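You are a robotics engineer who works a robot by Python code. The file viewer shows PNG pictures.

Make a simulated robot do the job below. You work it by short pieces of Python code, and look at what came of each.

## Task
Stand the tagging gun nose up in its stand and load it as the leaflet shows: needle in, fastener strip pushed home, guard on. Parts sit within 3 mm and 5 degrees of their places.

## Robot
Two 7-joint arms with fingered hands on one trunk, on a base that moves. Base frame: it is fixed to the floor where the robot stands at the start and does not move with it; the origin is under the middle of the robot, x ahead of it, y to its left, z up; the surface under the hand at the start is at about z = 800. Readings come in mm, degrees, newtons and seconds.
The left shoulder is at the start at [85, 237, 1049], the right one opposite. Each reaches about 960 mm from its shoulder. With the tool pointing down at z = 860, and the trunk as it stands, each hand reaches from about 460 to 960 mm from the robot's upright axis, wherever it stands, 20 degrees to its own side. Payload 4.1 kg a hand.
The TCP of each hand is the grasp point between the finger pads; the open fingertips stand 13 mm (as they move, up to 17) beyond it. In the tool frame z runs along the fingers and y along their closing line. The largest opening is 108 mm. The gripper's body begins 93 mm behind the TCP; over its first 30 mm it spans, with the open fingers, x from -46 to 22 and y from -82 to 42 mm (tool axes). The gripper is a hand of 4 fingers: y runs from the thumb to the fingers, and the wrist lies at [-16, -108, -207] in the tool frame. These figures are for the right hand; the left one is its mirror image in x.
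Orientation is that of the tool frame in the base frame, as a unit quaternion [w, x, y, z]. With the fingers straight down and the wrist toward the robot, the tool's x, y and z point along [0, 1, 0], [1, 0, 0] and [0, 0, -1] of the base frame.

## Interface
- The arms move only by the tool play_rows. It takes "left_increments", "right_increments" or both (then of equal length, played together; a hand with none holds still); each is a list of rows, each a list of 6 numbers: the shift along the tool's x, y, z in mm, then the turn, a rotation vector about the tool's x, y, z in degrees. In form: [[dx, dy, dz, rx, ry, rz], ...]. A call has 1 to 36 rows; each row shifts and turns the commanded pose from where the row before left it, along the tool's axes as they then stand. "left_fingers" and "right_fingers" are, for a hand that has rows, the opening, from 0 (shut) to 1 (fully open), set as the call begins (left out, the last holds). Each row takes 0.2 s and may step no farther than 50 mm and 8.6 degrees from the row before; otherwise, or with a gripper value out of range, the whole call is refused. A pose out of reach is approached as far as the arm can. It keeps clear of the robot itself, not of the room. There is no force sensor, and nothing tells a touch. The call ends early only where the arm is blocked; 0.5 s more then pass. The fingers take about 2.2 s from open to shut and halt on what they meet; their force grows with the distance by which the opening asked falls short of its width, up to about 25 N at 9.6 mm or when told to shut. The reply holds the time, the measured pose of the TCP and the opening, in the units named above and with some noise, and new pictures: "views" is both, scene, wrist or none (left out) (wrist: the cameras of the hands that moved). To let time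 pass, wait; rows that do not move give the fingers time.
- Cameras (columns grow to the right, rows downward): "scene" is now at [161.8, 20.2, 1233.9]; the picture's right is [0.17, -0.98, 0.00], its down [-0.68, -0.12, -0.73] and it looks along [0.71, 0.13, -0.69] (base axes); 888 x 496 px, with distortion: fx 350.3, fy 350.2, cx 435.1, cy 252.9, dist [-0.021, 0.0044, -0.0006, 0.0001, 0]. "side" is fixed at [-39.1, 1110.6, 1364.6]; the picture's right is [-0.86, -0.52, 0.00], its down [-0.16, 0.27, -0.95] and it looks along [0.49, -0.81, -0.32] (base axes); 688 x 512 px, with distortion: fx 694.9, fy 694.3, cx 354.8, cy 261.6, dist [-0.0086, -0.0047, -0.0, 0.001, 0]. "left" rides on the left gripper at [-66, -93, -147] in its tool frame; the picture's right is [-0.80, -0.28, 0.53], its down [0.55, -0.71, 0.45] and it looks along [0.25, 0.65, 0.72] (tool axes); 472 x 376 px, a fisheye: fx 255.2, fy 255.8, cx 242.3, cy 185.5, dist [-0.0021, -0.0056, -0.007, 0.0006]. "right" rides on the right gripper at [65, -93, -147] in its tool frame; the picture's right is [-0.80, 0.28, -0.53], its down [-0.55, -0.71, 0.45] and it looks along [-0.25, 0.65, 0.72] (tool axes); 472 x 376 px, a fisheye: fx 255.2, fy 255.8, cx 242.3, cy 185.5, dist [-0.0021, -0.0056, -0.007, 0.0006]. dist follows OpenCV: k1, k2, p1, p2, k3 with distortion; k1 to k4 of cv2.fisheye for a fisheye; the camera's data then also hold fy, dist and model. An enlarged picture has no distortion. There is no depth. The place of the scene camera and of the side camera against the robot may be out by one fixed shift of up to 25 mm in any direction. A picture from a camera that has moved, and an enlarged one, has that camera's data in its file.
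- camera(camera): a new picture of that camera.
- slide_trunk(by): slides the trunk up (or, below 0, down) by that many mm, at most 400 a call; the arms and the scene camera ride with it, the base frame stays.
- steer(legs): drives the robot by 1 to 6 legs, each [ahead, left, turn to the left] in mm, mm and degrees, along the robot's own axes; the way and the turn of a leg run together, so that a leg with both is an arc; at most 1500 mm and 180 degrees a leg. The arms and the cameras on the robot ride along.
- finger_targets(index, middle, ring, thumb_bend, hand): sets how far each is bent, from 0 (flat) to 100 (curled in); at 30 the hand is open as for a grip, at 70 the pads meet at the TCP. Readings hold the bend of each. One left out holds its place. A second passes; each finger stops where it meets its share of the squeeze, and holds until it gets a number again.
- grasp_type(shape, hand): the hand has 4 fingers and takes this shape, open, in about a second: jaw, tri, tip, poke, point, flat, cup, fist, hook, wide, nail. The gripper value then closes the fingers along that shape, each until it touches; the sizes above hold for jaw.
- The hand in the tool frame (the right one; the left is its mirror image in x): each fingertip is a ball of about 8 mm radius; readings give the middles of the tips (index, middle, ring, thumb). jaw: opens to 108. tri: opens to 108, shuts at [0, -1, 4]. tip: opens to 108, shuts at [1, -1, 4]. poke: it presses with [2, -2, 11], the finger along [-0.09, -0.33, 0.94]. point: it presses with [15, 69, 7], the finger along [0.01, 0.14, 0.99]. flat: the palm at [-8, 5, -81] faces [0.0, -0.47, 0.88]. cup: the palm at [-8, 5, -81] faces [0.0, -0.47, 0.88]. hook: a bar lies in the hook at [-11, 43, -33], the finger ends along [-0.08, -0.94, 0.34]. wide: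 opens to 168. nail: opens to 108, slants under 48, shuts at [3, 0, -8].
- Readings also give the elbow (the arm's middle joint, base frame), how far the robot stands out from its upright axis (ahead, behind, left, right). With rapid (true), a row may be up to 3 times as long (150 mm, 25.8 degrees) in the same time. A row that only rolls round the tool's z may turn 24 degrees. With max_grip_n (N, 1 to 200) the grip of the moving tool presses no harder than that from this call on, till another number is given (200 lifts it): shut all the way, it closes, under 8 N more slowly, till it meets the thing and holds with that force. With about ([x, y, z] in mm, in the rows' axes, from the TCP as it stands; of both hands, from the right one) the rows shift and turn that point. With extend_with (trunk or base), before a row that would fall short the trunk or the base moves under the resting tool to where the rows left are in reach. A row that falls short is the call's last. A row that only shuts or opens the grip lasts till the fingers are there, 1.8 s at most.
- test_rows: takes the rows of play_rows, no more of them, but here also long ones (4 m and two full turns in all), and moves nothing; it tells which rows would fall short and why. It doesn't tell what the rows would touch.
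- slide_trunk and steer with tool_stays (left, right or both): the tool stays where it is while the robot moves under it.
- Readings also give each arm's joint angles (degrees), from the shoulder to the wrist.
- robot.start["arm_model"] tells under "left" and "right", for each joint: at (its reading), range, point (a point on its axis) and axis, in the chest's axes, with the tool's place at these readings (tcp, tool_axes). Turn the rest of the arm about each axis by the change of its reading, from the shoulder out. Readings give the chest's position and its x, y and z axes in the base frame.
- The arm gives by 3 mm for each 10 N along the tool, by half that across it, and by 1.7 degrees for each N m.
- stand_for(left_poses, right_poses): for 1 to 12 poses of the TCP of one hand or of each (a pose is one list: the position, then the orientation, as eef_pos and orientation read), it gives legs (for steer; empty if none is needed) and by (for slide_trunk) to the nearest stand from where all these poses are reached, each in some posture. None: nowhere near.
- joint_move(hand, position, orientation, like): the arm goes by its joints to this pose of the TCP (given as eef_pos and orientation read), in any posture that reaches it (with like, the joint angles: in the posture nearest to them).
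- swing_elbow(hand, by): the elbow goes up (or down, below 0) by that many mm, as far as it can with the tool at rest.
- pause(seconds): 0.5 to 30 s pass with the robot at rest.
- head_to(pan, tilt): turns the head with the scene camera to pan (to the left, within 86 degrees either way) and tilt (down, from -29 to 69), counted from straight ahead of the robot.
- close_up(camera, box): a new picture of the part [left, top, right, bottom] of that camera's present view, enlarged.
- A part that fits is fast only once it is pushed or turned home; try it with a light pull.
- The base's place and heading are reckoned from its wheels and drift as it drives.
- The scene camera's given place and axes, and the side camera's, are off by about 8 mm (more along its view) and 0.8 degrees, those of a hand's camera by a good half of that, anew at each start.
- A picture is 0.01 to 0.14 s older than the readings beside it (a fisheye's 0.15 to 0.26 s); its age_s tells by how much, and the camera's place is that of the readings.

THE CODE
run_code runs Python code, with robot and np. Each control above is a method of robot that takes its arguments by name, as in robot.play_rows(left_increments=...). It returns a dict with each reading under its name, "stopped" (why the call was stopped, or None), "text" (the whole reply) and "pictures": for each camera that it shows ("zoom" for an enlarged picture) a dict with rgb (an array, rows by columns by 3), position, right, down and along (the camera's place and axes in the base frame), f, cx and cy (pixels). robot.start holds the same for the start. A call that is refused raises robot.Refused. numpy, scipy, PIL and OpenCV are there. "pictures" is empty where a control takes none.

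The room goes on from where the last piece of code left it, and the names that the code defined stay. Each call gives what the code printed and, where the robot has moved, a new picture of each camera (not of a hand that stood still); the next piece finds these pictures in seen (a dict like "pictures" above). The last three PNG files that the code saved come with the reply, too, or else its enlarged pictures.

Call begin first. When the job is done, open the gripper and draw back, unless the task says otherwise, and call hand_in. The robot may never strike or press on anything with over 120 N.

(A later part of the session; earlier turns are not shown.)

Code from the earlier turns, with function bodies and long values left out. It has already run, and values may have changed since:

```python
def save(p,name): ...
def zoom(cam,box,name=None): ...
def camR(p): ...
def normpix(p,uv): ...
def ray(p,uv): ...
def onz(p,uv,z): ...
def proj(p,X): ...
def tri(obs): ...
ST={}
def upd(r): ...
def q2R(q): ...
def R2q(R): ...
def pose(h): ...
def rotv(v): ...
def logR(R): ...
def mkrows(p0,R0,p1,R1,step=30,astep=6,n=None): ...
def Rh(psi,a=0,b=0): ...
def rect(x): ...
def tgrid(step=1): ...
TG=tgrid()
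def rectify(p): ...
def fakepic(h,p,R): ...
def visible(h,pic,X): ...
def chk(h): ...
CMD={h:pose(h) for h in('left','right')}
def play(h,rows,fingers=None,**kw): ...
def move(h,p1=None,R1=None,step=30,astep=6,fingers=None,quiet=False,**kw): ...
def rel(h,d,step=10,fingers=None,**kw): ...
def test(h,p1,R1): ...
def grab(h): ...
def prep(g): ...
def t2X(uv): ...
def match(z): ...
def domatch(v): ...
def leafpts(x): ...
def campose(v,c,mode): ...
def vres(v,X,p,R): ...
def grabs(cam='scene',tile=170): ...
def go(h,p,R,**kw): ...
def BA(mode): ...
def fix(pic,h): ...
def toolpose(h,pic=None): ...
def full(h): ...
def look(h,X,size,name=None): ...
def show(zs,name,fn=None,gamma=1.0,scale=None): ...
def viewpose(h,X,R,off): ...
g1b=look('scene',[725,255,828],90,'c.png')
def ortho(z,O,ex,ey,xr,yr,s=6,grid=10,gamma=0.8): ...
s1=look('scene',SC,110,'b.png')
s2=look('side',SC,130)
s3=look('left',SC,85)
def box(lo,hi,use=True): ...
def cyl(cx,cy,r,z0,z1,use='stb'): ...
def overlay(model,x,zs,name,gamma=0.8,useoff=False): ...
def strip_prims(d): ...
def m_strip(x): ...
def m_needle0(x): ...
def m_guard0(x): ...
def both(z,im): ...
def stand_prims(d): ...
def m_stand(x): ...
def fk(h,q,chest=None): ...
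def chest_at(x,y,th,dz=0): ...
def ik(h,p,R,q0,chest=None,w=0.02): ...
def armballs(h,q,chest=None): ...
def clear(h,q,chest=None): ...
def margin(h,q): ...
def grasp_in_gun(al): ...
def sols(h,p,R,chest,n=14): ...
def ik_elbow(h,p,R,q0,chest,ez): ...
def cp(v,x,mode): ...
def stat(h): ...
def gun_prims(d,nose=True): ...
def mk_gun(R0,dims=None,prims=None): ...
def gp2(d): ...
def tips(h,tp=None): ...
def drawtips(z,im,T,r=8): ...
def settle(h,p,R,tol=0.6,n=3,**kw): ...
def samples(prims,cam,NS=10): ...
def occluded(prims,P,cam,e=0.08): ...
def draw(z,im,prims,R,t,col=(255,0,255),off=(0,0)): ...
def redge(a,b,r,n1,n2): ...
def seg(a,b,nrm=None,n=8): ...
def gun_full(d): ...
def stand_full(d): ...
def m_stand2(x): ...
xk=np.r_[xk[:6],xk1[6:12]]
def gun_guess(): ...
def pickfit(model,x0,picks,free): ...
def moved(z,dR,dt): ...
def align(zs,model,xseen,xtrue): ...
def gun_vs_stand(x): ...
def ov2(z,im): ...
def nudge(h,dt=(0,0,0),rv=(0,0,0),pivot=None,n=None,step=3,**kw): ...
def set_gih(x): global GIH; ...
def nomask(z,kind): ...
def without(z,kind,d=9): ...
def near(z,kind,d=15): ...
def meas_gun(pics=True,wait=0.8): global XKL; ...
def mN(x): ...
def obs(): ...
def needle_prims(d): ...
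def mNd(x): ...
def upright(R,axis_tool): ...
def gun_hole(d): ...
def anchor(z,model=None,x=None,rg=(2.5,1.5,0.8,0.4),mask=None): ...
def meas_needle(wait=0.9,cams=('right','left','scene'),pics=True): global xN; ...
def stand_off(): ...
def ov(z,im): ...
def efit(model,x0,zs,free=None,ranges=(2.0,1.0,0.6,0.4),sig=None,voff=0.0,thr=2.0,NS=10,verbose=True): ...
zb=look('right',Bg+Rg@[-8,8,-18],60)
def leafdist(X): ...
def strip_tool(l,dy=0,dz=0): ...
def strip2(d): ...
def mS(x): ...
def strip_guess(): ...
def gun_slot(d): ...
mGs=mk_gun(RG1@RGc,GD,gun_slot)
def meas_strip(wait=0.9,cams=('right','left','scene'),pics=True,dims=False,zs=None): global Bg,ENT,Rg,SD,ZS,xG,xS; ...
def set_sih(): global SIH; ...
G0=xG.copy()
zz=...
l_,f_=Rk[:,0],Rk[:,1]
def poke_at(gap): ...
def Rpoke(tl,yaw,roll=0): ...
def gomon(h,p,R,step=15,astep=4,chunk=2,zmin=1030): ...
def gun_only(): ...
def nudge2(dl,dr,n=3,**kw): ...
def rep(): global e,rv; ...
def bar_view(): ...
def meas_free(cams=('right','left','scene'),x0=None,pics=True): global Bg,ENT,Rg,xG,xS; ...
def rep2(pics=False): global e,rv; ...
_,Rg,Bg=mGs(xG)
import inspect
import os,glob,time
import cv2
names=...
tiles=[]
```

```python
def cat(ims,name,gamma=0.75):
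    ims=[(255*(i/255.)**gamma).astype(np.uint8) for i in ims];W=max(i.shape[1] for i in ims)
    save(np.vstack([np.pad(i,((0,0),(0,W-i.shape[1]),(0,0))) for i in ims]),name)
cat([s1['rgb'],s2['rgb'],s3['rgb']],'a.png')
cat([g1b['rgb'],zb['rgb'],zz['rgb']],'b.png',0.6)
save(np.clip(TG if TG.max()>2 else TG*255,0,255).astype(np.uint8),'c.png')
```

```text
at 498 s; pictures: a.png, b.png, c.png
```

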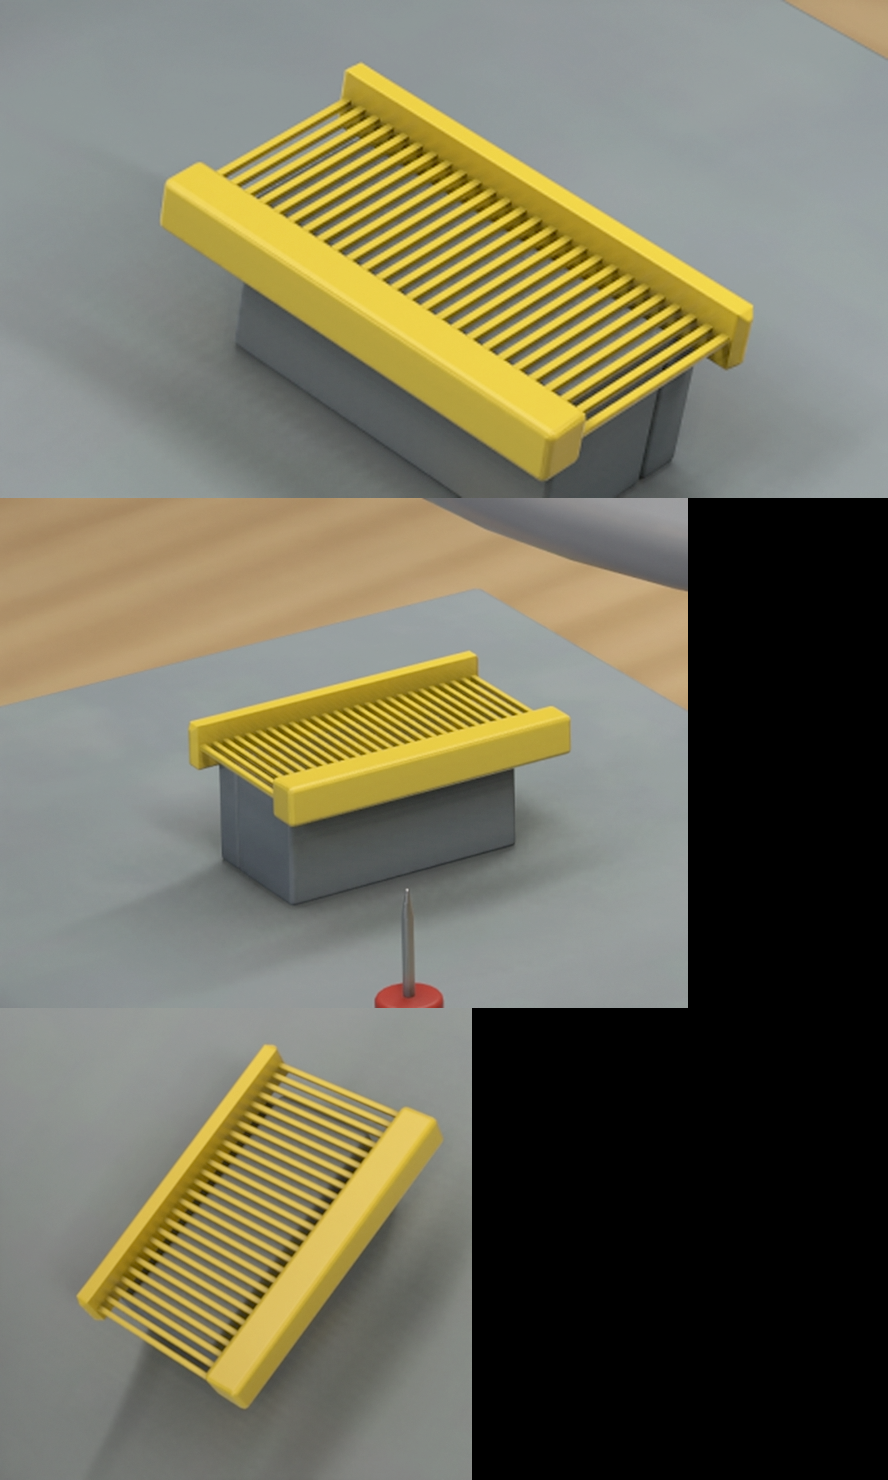

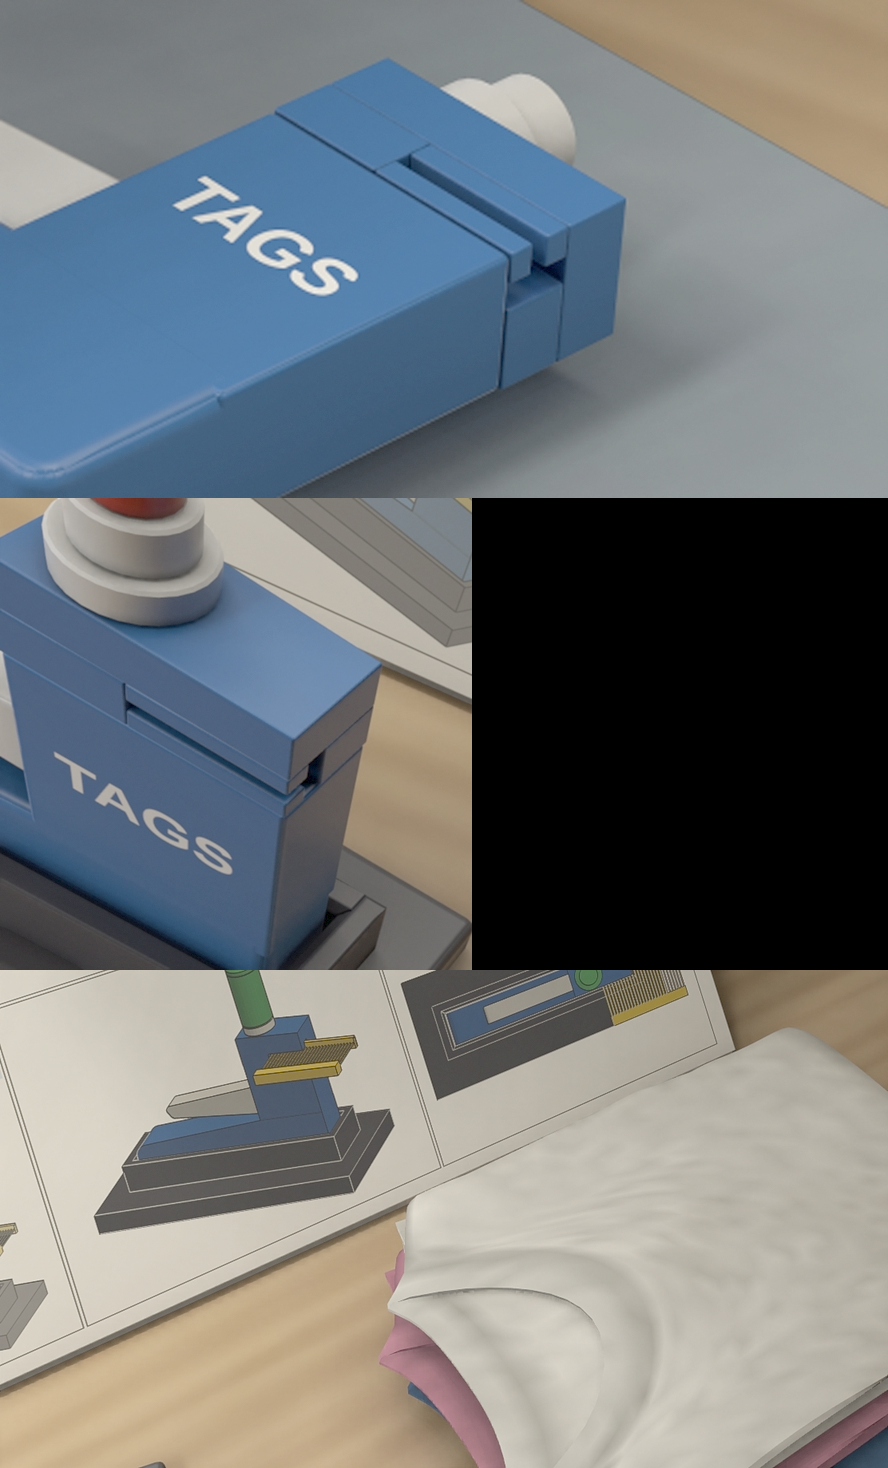

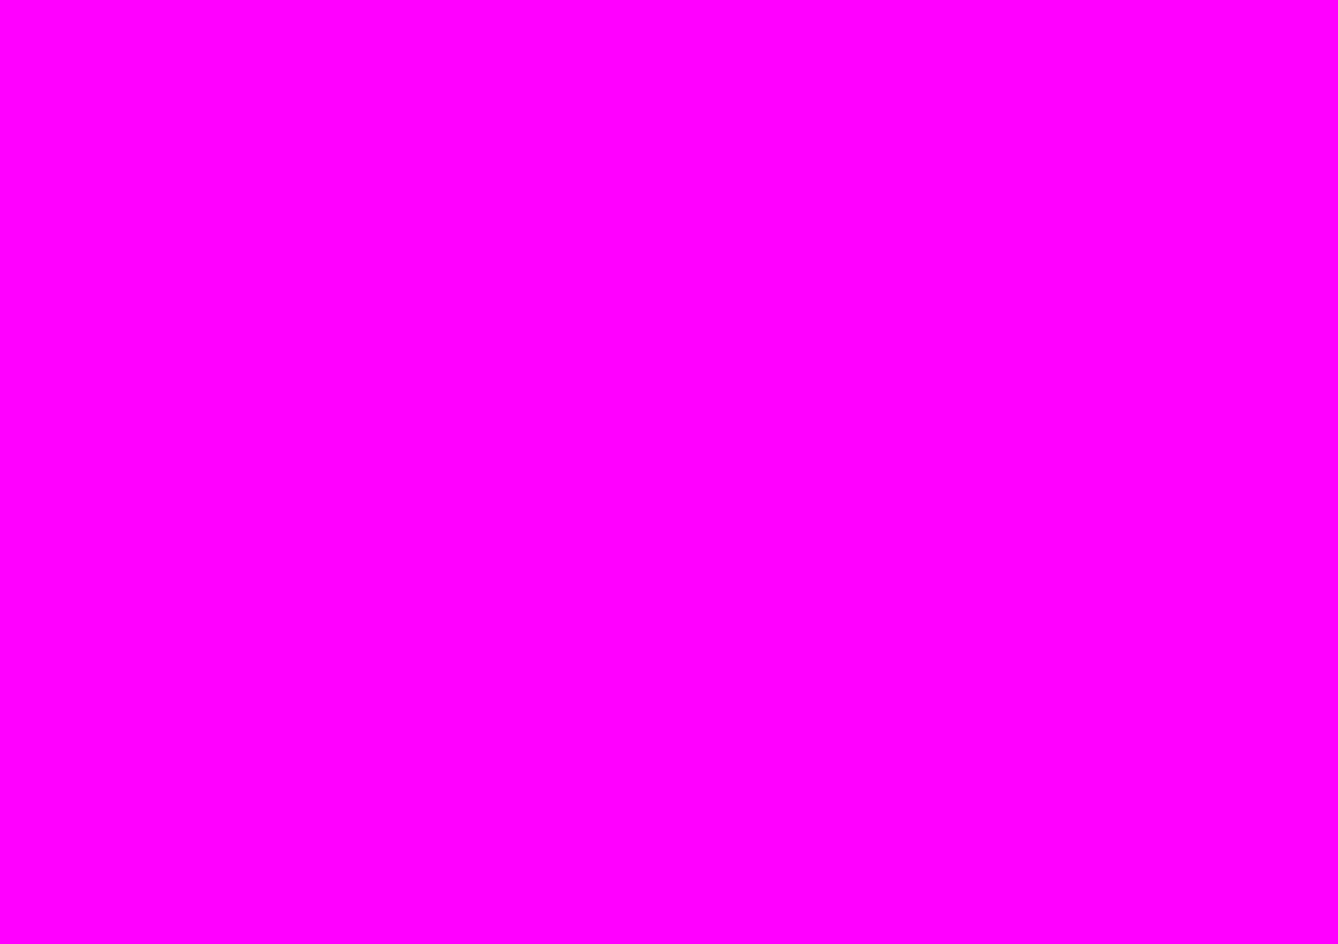

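```python
nudge('right',-l_*1.8,n=3)
rep2(False)
print(ST['right_grip_width'],ST['right_fingertips'],ST['right_bend'])
print(ST['left_fingertips'],ST['left_bend'])
CMD['right']=pose('right')
play('right',[[0]*6]*5,fingers=0.52)
print(ST['right_grip_width'],ST['right_fingertips'])
rep2(True)
```

```text
fit [ 485.46 -149.97  901.34    0.21   -0.99   -1.37   62.06    2.83    8.83   35.75    6.51    7.22    1.  ] n [91, 84, 74] med 0.07 
gun [ 467.26 -169.24  916.72   -0.14    0.38   -0.  ] lead end (l,y,z) [-25.57   0.3    0.64] roll,pitch,yaw [ 0.77  1.03 -1.3 ]
   right tips [[37.3, 6.2, -1.9], [56.2, 6.8, -1.4], [49.9, -41.1, -3.2]] left tip [-55.66  10.08 -13.36] [-3.4, 0.1, 3.2] tcp l -58.7 21.5 elbow 1059.8
gun shift in scene picture (mm) [-0.54  0.38] stand [-0.46 -0.43]
30.2 [[9.8, 21.4, 4.6], [-9.1, 21.6, 4.0], [-27.3, -4.3, -70.9], [-1.8, -26.2, 2.8]] [59.0, 60.0, 100.0, 56.0]
[[-3.4, 0.1, 3.2], [10.4, -3.4, -50.7], [26.6, -7.4, -59.3], [-6.4, -4.3, -43.5]] [71.0, 93.0, 95.0, 100.0]
56.0 [[9.3, 36.4, 4.1], [-8.5, 34.3, 3.7], [-26.5, -7.5, -60.7], [-3.8, -35.7, 2.7]]
fit [ 484.88 -149.96  901.14   -3.29   -7.15   -0.22   62.06    2.83    8.83   35.75    6.51    7.22    1.  ] n [107, 75, 76] med 0.064 
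gun [ 466.98 -169.5   916.49    0.13    0.15   -0.05] lead end (l,y,z) [-25.58  -0.13   0.51] roll,pitch,yaw [ 7.76  0.41 -0.1 ]
   right tips [[37.8, 20.9, -2.8], [55.6, 18.8, -2.5], [51.0, -51.0, 2.7]] left tip [-56.03  10.1  -13.47] [-3.4, 0.1, 3.2] tcp l -58.8 21.7 elbow 1059.8
gun shift in scene picture (mm) [-0.09  0.14] stand [-0.33  0.19]
at 503 s; pictures: scene, right, side, a.png, b.png
```

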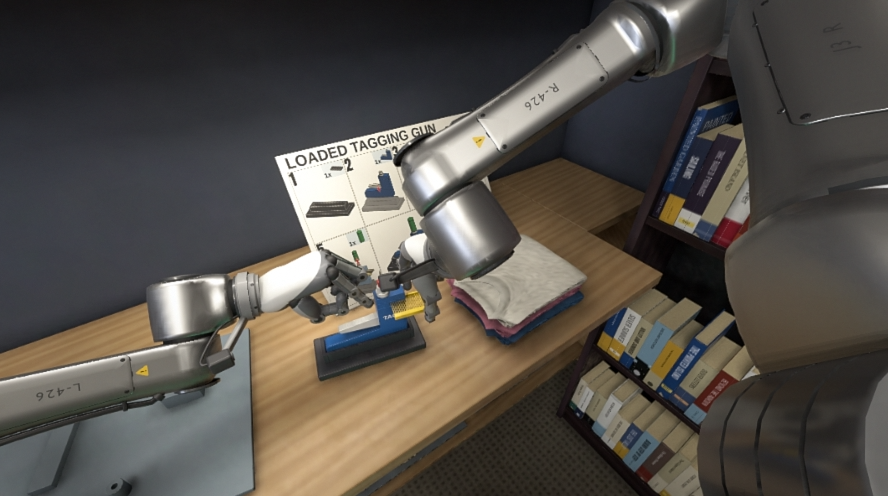

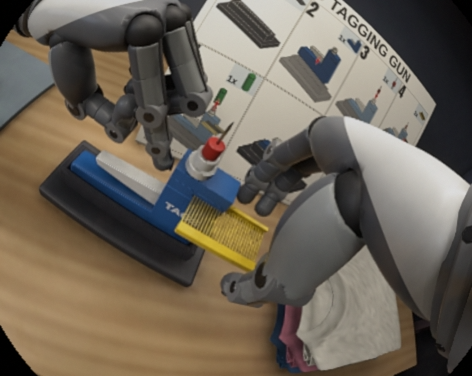

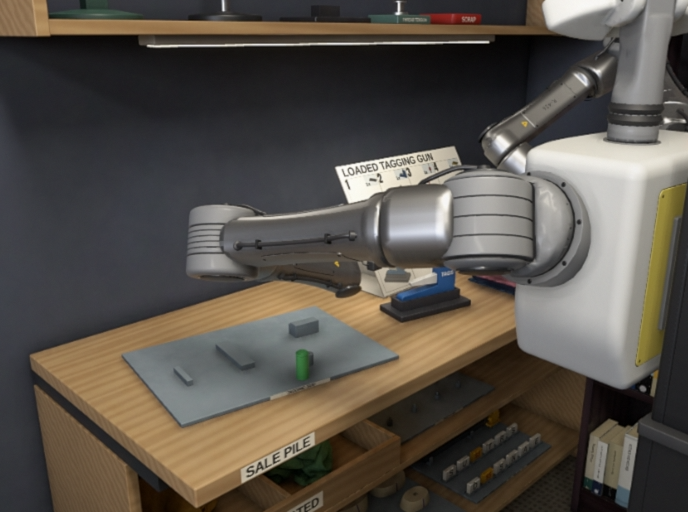

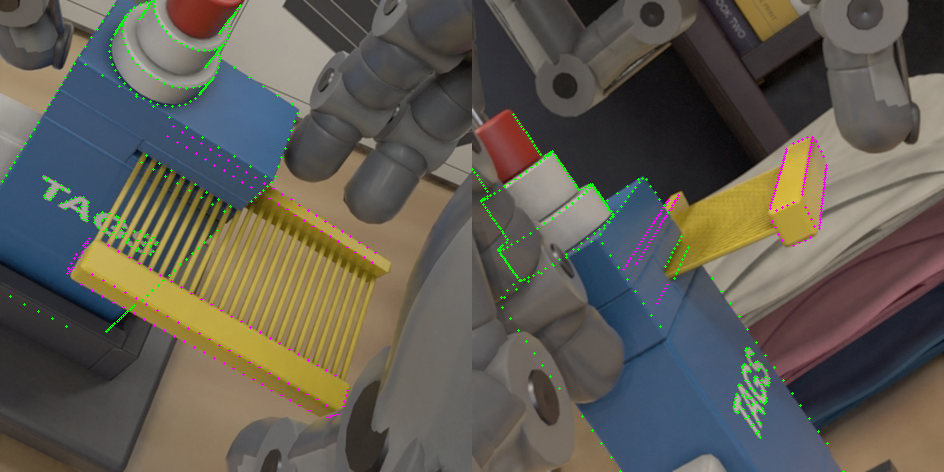

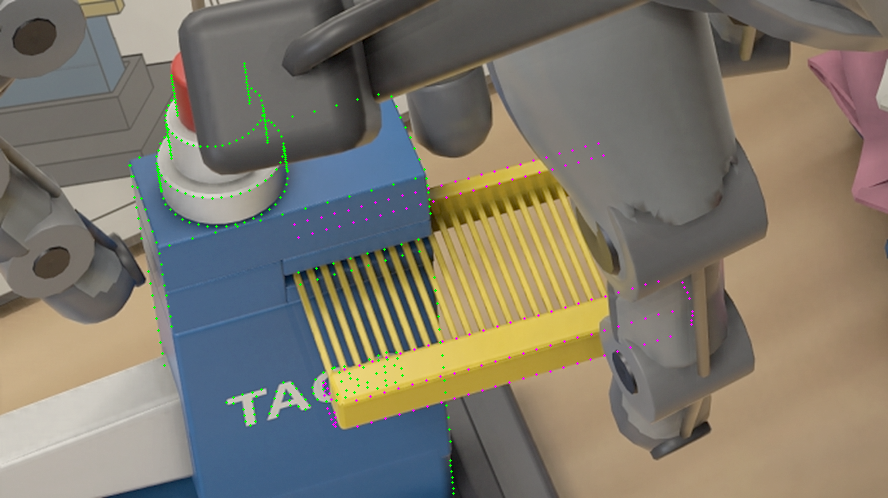

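```python
p,R=pose('right')
go('right',p+l_*8+[0,0,25],R,step=8)
go('right',p+l_*25+[0,0,90],Rh(-20))
upd(robot.pause(seconds=0.6));stat('right')
save(full('right'),'c.png')
```

```text
right at [ 444.3 -192.3  927.5] err [-0.32 -0.3  -0.2 ] ang [-0.1  -0.06  0.06] w 56.0 elbow [174.1, -381.8, 1319.0]
right at [ 436.1 -209.3  992.4] err [-0.69 -2.21 -0.3 ] ang [ 0.54 -0.18  0.21] w 56.0 elbow [96.6, -393.4, 1328.1]
right [ 123.   87. -116.  130. -106.   56. -105.] elbow [98.4, -393.9, 1326.4] {'table': 310, 'shelf': 160, 'wall': 396, 'book': 115}
at 506 s; pictures: scene, right, side, c.png
```

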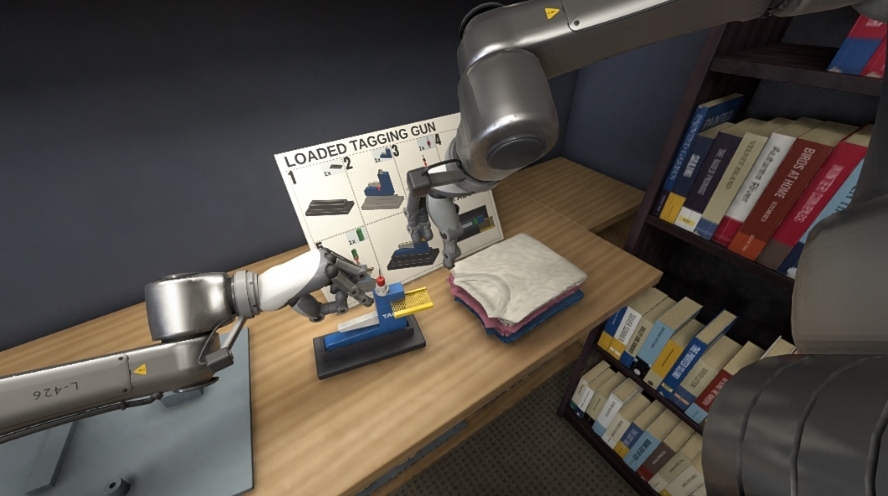

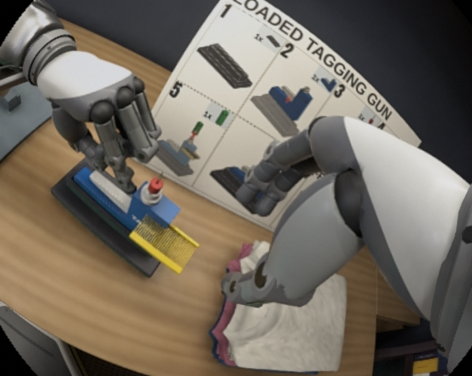

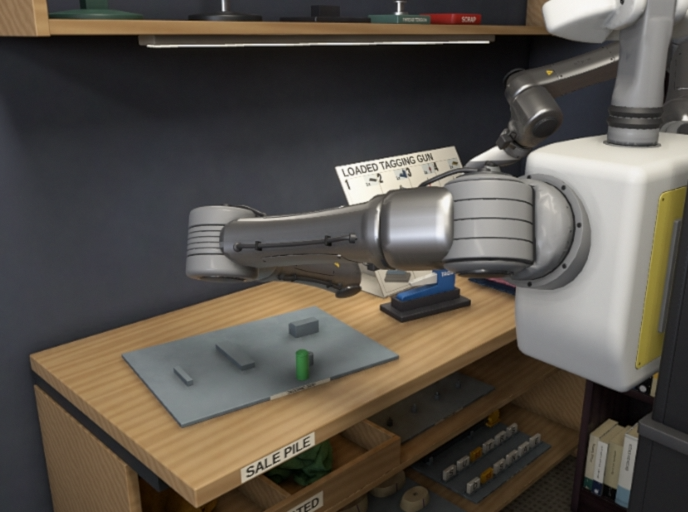

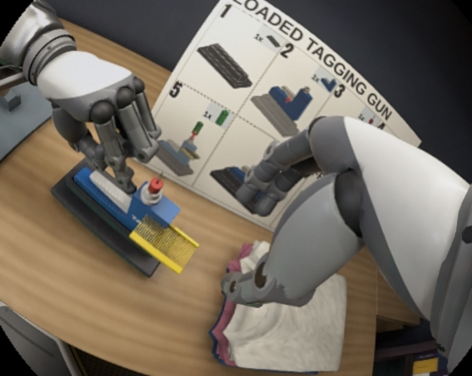

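```python
go('right',[450,-225,985],Rh(-55));stat('right')
upd(robot.pause(seconds=0.6))
save(full('right'),'c.png')
```

```text
right at [ 451.7 -222.8  983.4] err [ 1.7  2.2 -1.6] ang [-0.06  0.58  0.38] w 56.0 elbow [174.2, -359.0, 1354.1]
right [ 122.   73. -116.  125. -104.   76.  -69.] elbow [174.2, -359.0, 1354.1] {'table': 300, 'shelf': 129, 'wall': 355, 'book': 169}
at 508 s; pictures: scene, right, side, c.png
```

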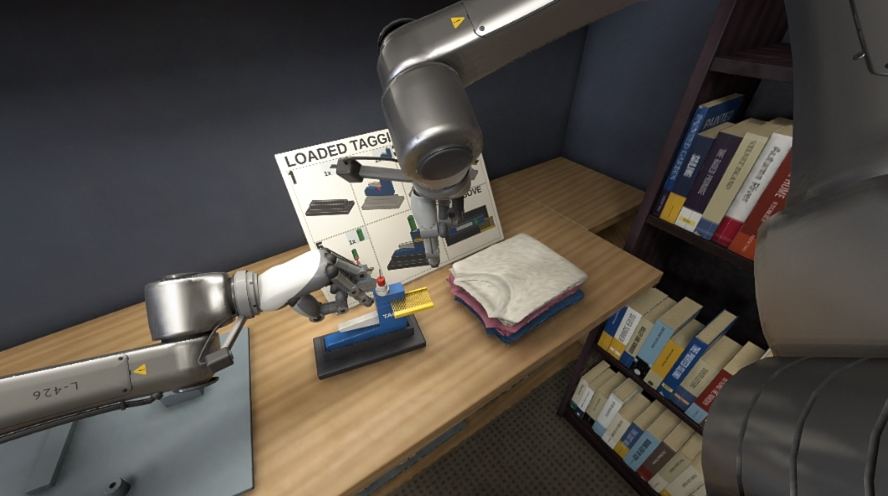

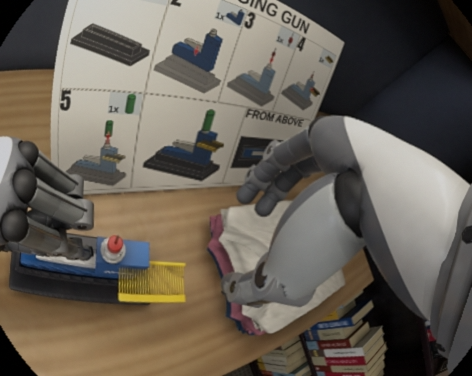

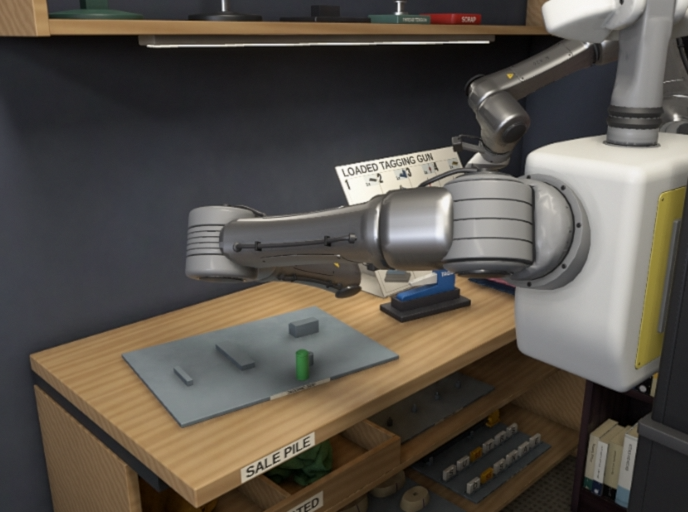

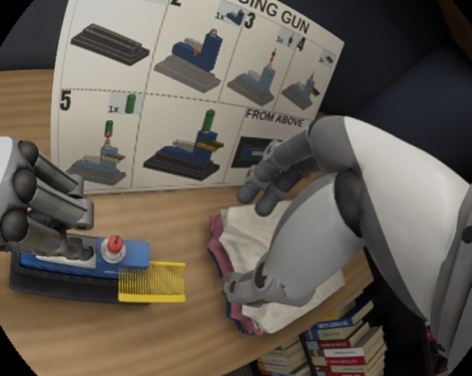

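```python
def zz_(cam,box): return robot.close_up(camera=cam,box=box)['pictures']['zoom']['rgb']
A=[zz_('right',b) for b in([60,0,155,90],[145,5,245,105],[215,25,300,115],[270,40,345,120],[50,88,150,190],[135,100,232,190])]
def hc(ims,name,g=0.75):
    ims=[(255*(i/255.)**g).astype(np.uint8) for i in ims];Hh=max(i.shape[0] for i in ims)
    save(np.hstack([np.pad(i,((0,Hh-i.shape[0]),(0,0),(0,0))) for i in ims]),name)
hc(A[:3],'a.png');hc(A[3:],'b.png')
hc([zz_('scene',[435,195,505,255]),zz_('right',[90,225,195,315])],'c.png')
```

```text
at 508 s; pictures: a.png, b.png, c.png
```

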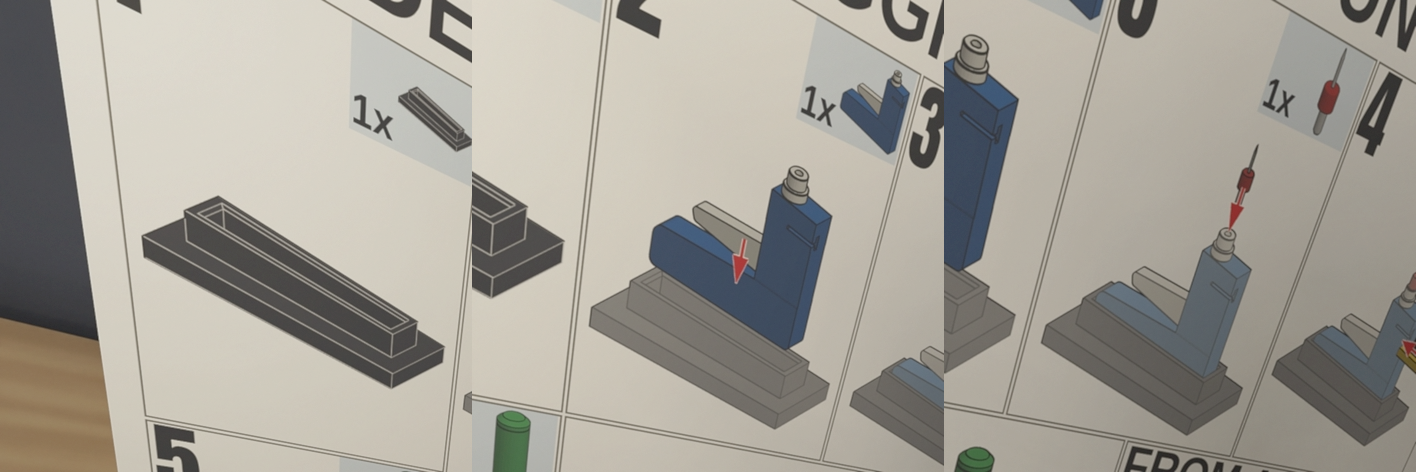

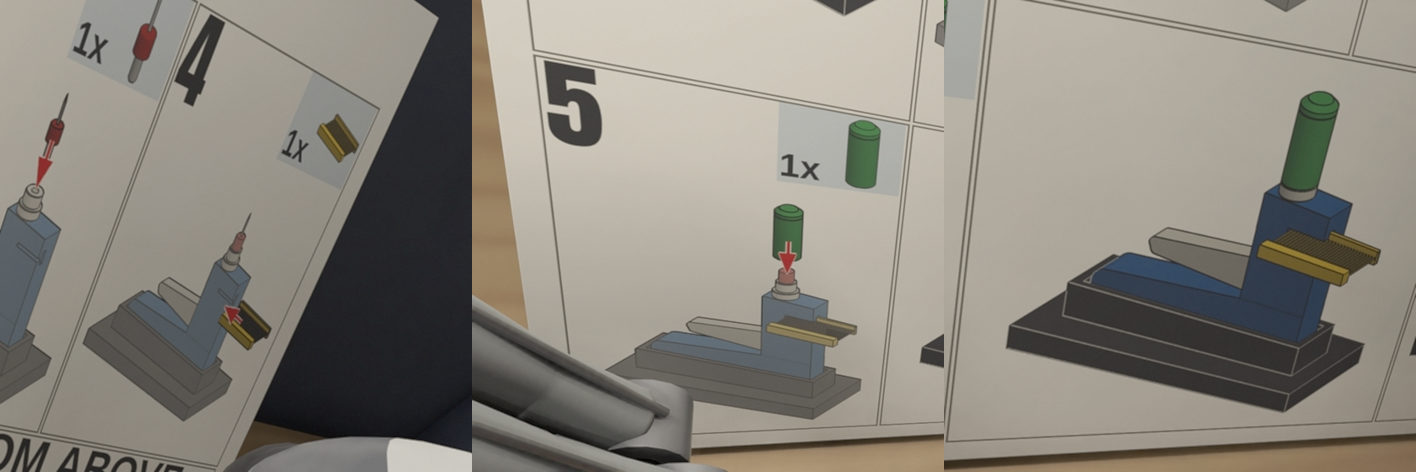

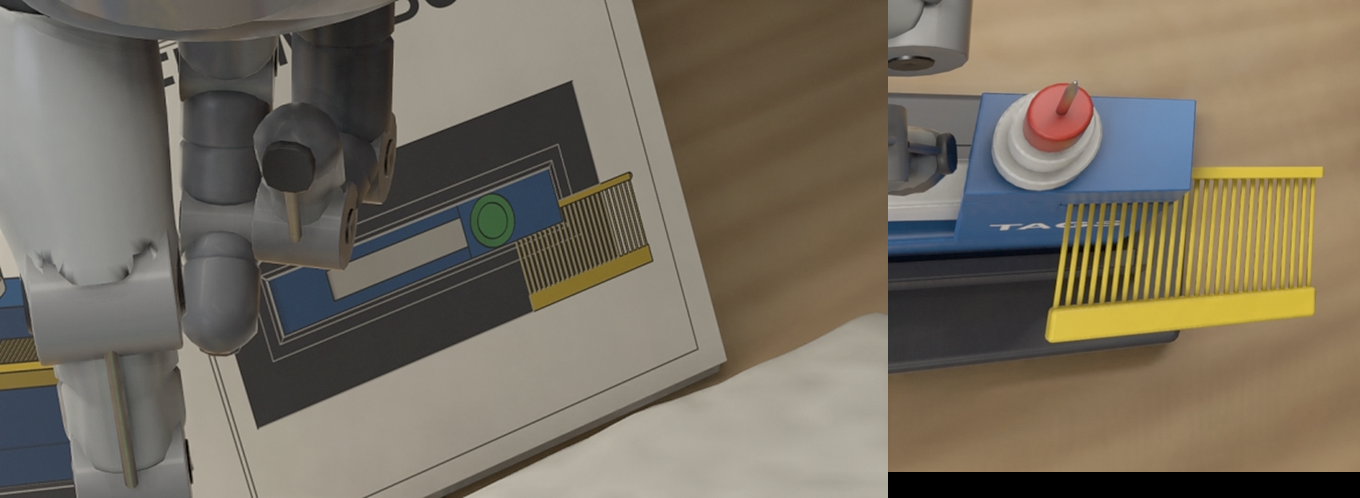

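```python
go('right',[450,-215,990],Rh(-25))
upd(robot.grasp_type(shape='poke',hand='right'));CMD['right']=pose('right')
play('right',[[0]*6]*6,fingers=0.0,max_grip_n=200)
print(ST['right_fingertips'],ST['right_bend'])
RT=rotv(-f_*0)@Rh(-25)
RT=rotv(np.cross([0,0,1.],l_)*8)@Rh(-25)
print('tool z',RT[:,2],RT[:,2]@l_)
tipT=np.array(ST['right_fingertips'][0])
PT=Bg+Rg@[-9,11,8]
print(go('right',PT+[0,0,15]-RT@tipT,RT,step=10));stat('right')
upd(robot.pause(seconds=0.8))
zs=[look(h,Bg+Rg@[-20,10,25],130) for h in('right','left','scene')]
show(zs[:2],'a.png',gamma=0.7);show(zs[2:],'b.png',gamma=0.7)
print((tips('right')-Bg)@Rg)
```

```text
right at [ 447.8 -217.3  990.5] err [-2.2 -2.3  0.5] ang [ 0.09 -0.35 -0.07] w 56.0 elbow [112.8, -383.3, 1334.5]
[[1.6, 0.0, 3.0], [-9.9, -4.1, -50.8], [-26.3, -7.6, -60.0], [6.4, -3.1, -44.0]] [71.0, 93.0, 95.0, 100.0]
tool z [ 0.06  0.12 -0.99] -0.1391731009600654
right at [ 480.7 -166.5  942.1] err [ 0.65  1.91 -0.11] ang [ 0.13 -0.    0.12] w 0.0 elbow [180.6, -375.9, 1323.0]
True
right [ 115.   75. -114.  129. -117.   52.  -82.] elbow [180.6, -375.9, 1323.0] {'table': 266, 'shelf': 163, 'wall': 366, 'book': 153}
[[-11.26  11.97  23.09]
 [  7.66   8.25  74.78]
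 [ 25.31   5.49  81.63]
 [ -9.44   8.52  70.28]]
at 515 s; pictures: scene, right, side, a.png, b.png
```

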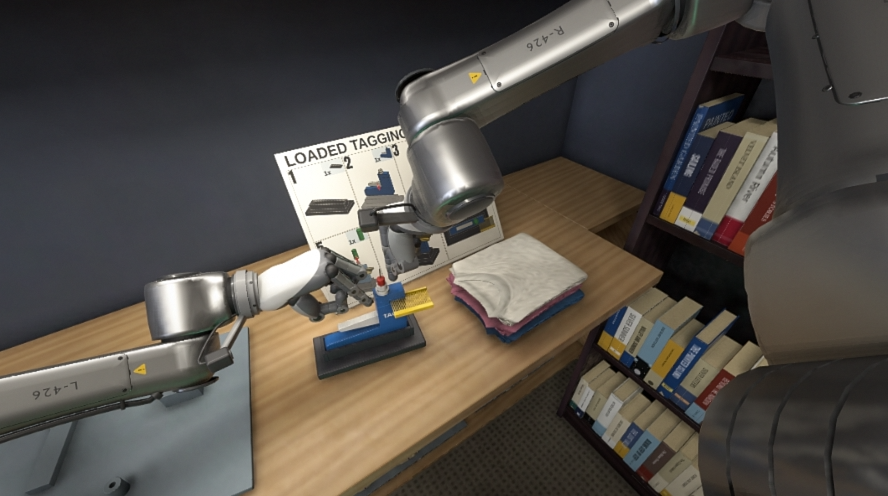

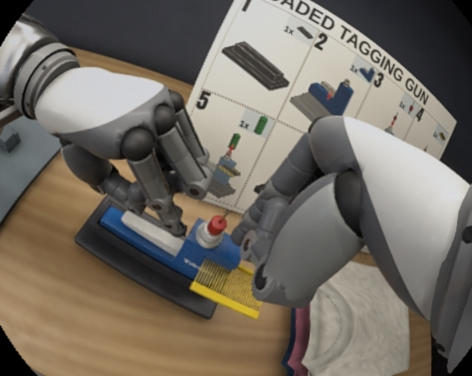

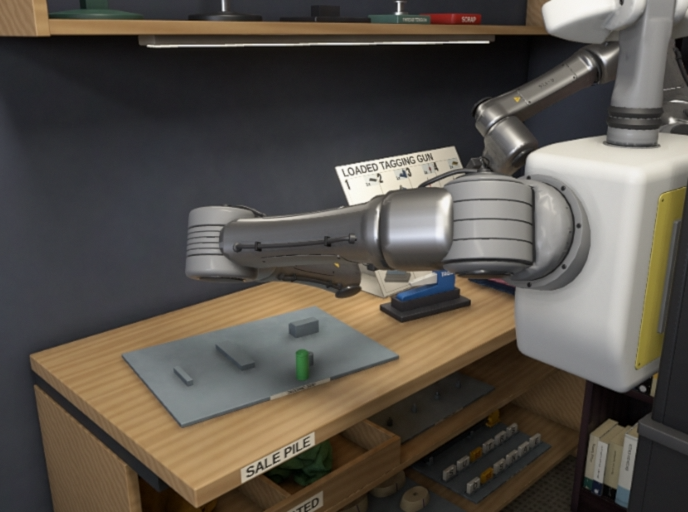

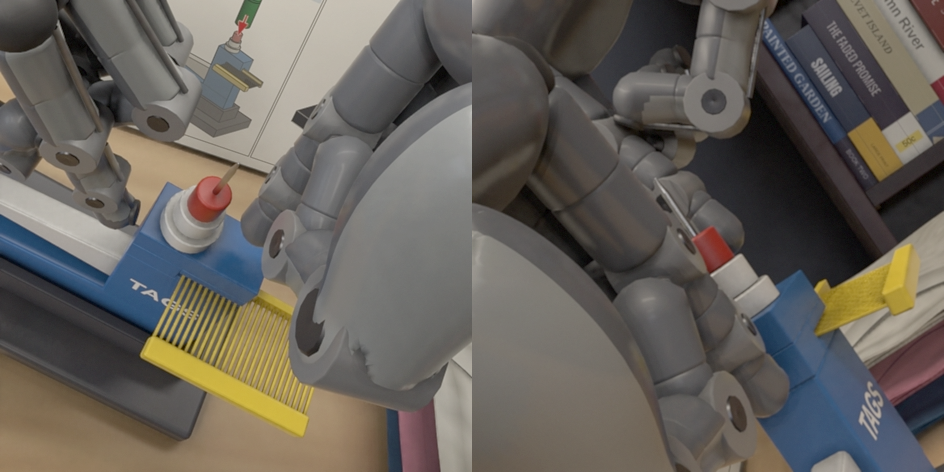

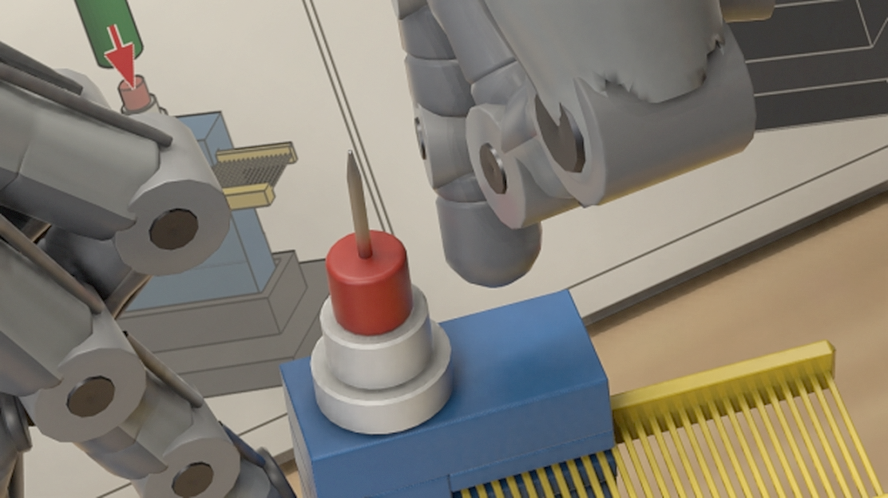

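```python
def avgpose(h,n=3):
    P=[];T=[]
    for i in range(n):
        upd(robot.pause(seconds=0.5));P.append(pose(h)[0]);T.append(ST[h+'_fingertips'])
    return np.mean(P,0),np.mean(T,0)
def wrow(h,d,n=2,**kw):
    R=pose(h)[1];d=R.T@np.array(d,float)/n
    return upd(robot.play_rows(**{h+'_increments':[list(d)+[0,0,0]]*n},**kw))
wrow('right',l_*3-f_*1+[0,0,-11],4)
P0,T0=avgpose('right');print((P0-Bg)@Rg,T0[0],((tips('right')-Bg)@Rg)[0])
tot=0
for d in (3,3,3,3):
    r=wrow('right',[0,0,-d]);tot+=d
    P,T=avgpose('right',2);print(tot,r['stopped'],'moved',(P-P0)@Rg,'tip',T[0],ST['right_bend'],((tips('right')-Bg)@Rg)[0])
zs=[look(h,Bg+Rg@[-20,10,10],130) for h in('right','left','scene')]
show(zs[:2],'a.png',gamma=0.7);show(zs[2:],'b.png',gamma=0.7)
gun_only();
```

```text
[-4.77 10.68 16.44] [1.6 0.  3. ] [-7.38 10.66 13.49]
3 None moved [ 0.62 -1.24 -4.95] tip [1.6 0.  3. ] [71.0, 93.0, 95.0, 100.0] [-6.82 10.53  9.8 ]
6 None moved [ 0.33 -0.04 -5.65] tip [ 2.9 -0.3  3.5] [71.0, 93.0, 95.0, 100.0] [-9.15 11.33  7.4 ]
9 None moved [-0.65  0.13 -6.4 ] tip [ 2.85 -1.8   2.1 ] [72.0, 93.0, 95.0, 100.0] [-9.56  9.76  8.81]
12 None moved [-0.9   0.63 -9.2 ] tip [ 3.85 -8.65 -1.35] [74.0, 93.0, 95.0, 100.0] [-8.88  3.21  9.  ]
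gun shift in scene picture (mm) [1.03 3.62] stand [-0.48 -0.35]
at 525 s; pictures: scene, right, side, a.png, b.png
```

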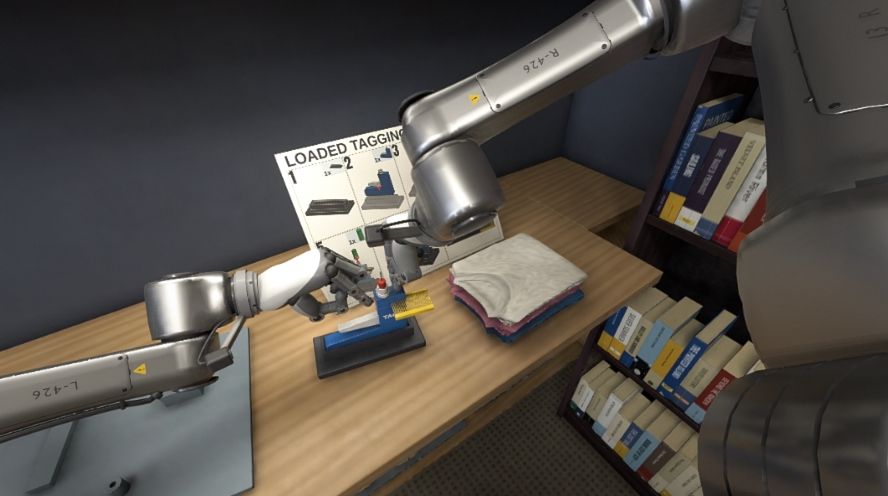

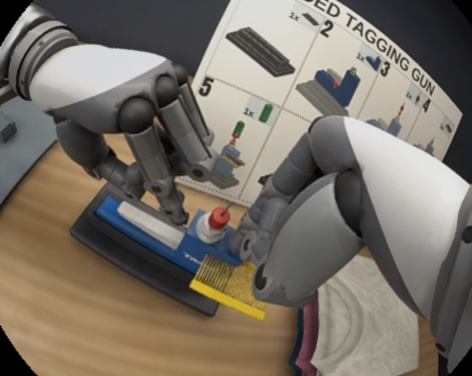

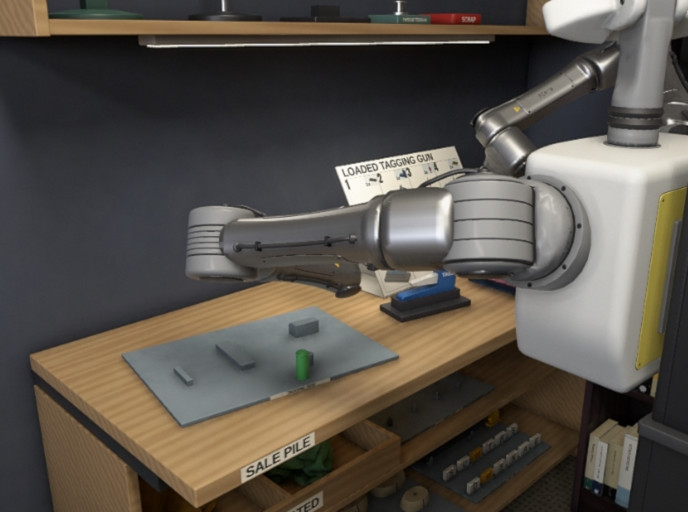

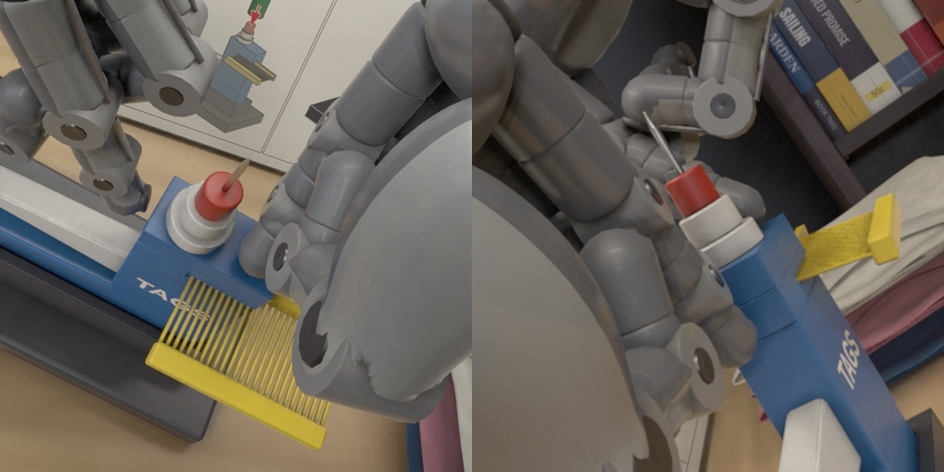

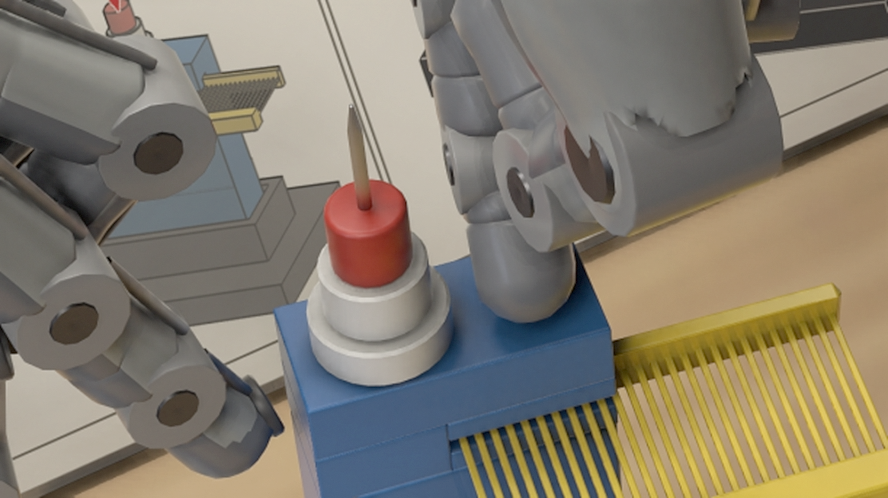

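```python
wrow('right',[0,0,7],4);P,T=avgpose('right',2);print((P-P0)@Rg,T[0],((tips('right')-Bg)@Rg)[0])
wrow('right',[0,0,20],4);upd(robot.pause(seconds=1))
gun_only();xG=G0.copy();rep2(True);gun_vs_stand(xG)
```

```text
[ 0.29 -0.39 -5.95] [ 3.4  -0.1   3.15] [-9.4  10.61  7.98]
gun shift in scene picture (mm) [ 0.05 -0.11] stand [-0.43  0.31]
fit [ 484.68 -150.58  900.96   -3.42   -6.93   -0.03   62.06    2.83    8.83   35.75    6.51    7.22    1.  ] n [103, 90, 105] med 0.062 
gun [ 466.7  -170.2   916.51    0.14    0.15   -0.  ] lead end (l,y,z) [-25.69  -0.07   0.3 ] roll,pitch,yaw [7.64 0.18 0.05]
   right tips [[15.9, 9.0, 40.8], [36.4, 11.6, 93.6], [19.3, 11.3, 89.1]] left tip [-56.66   9.04 -13.16] [-3.4, 0.1, 3.2] tcp l -59.2 -6.3 elbow 1059.1
gun shift in scene picture (mm) [-0.03 -0.14] stand [-0.42  0.32]
bottom ends / top in stand frame [[-68.45, -0.3, -20.15], [67.35, -0.31, -20.29], [67.46, 0.05, 81.7]] rot [-0.2   0.06 -0.  ]
at 531 s; pictures: scene, right, side, a.png, b.png
```

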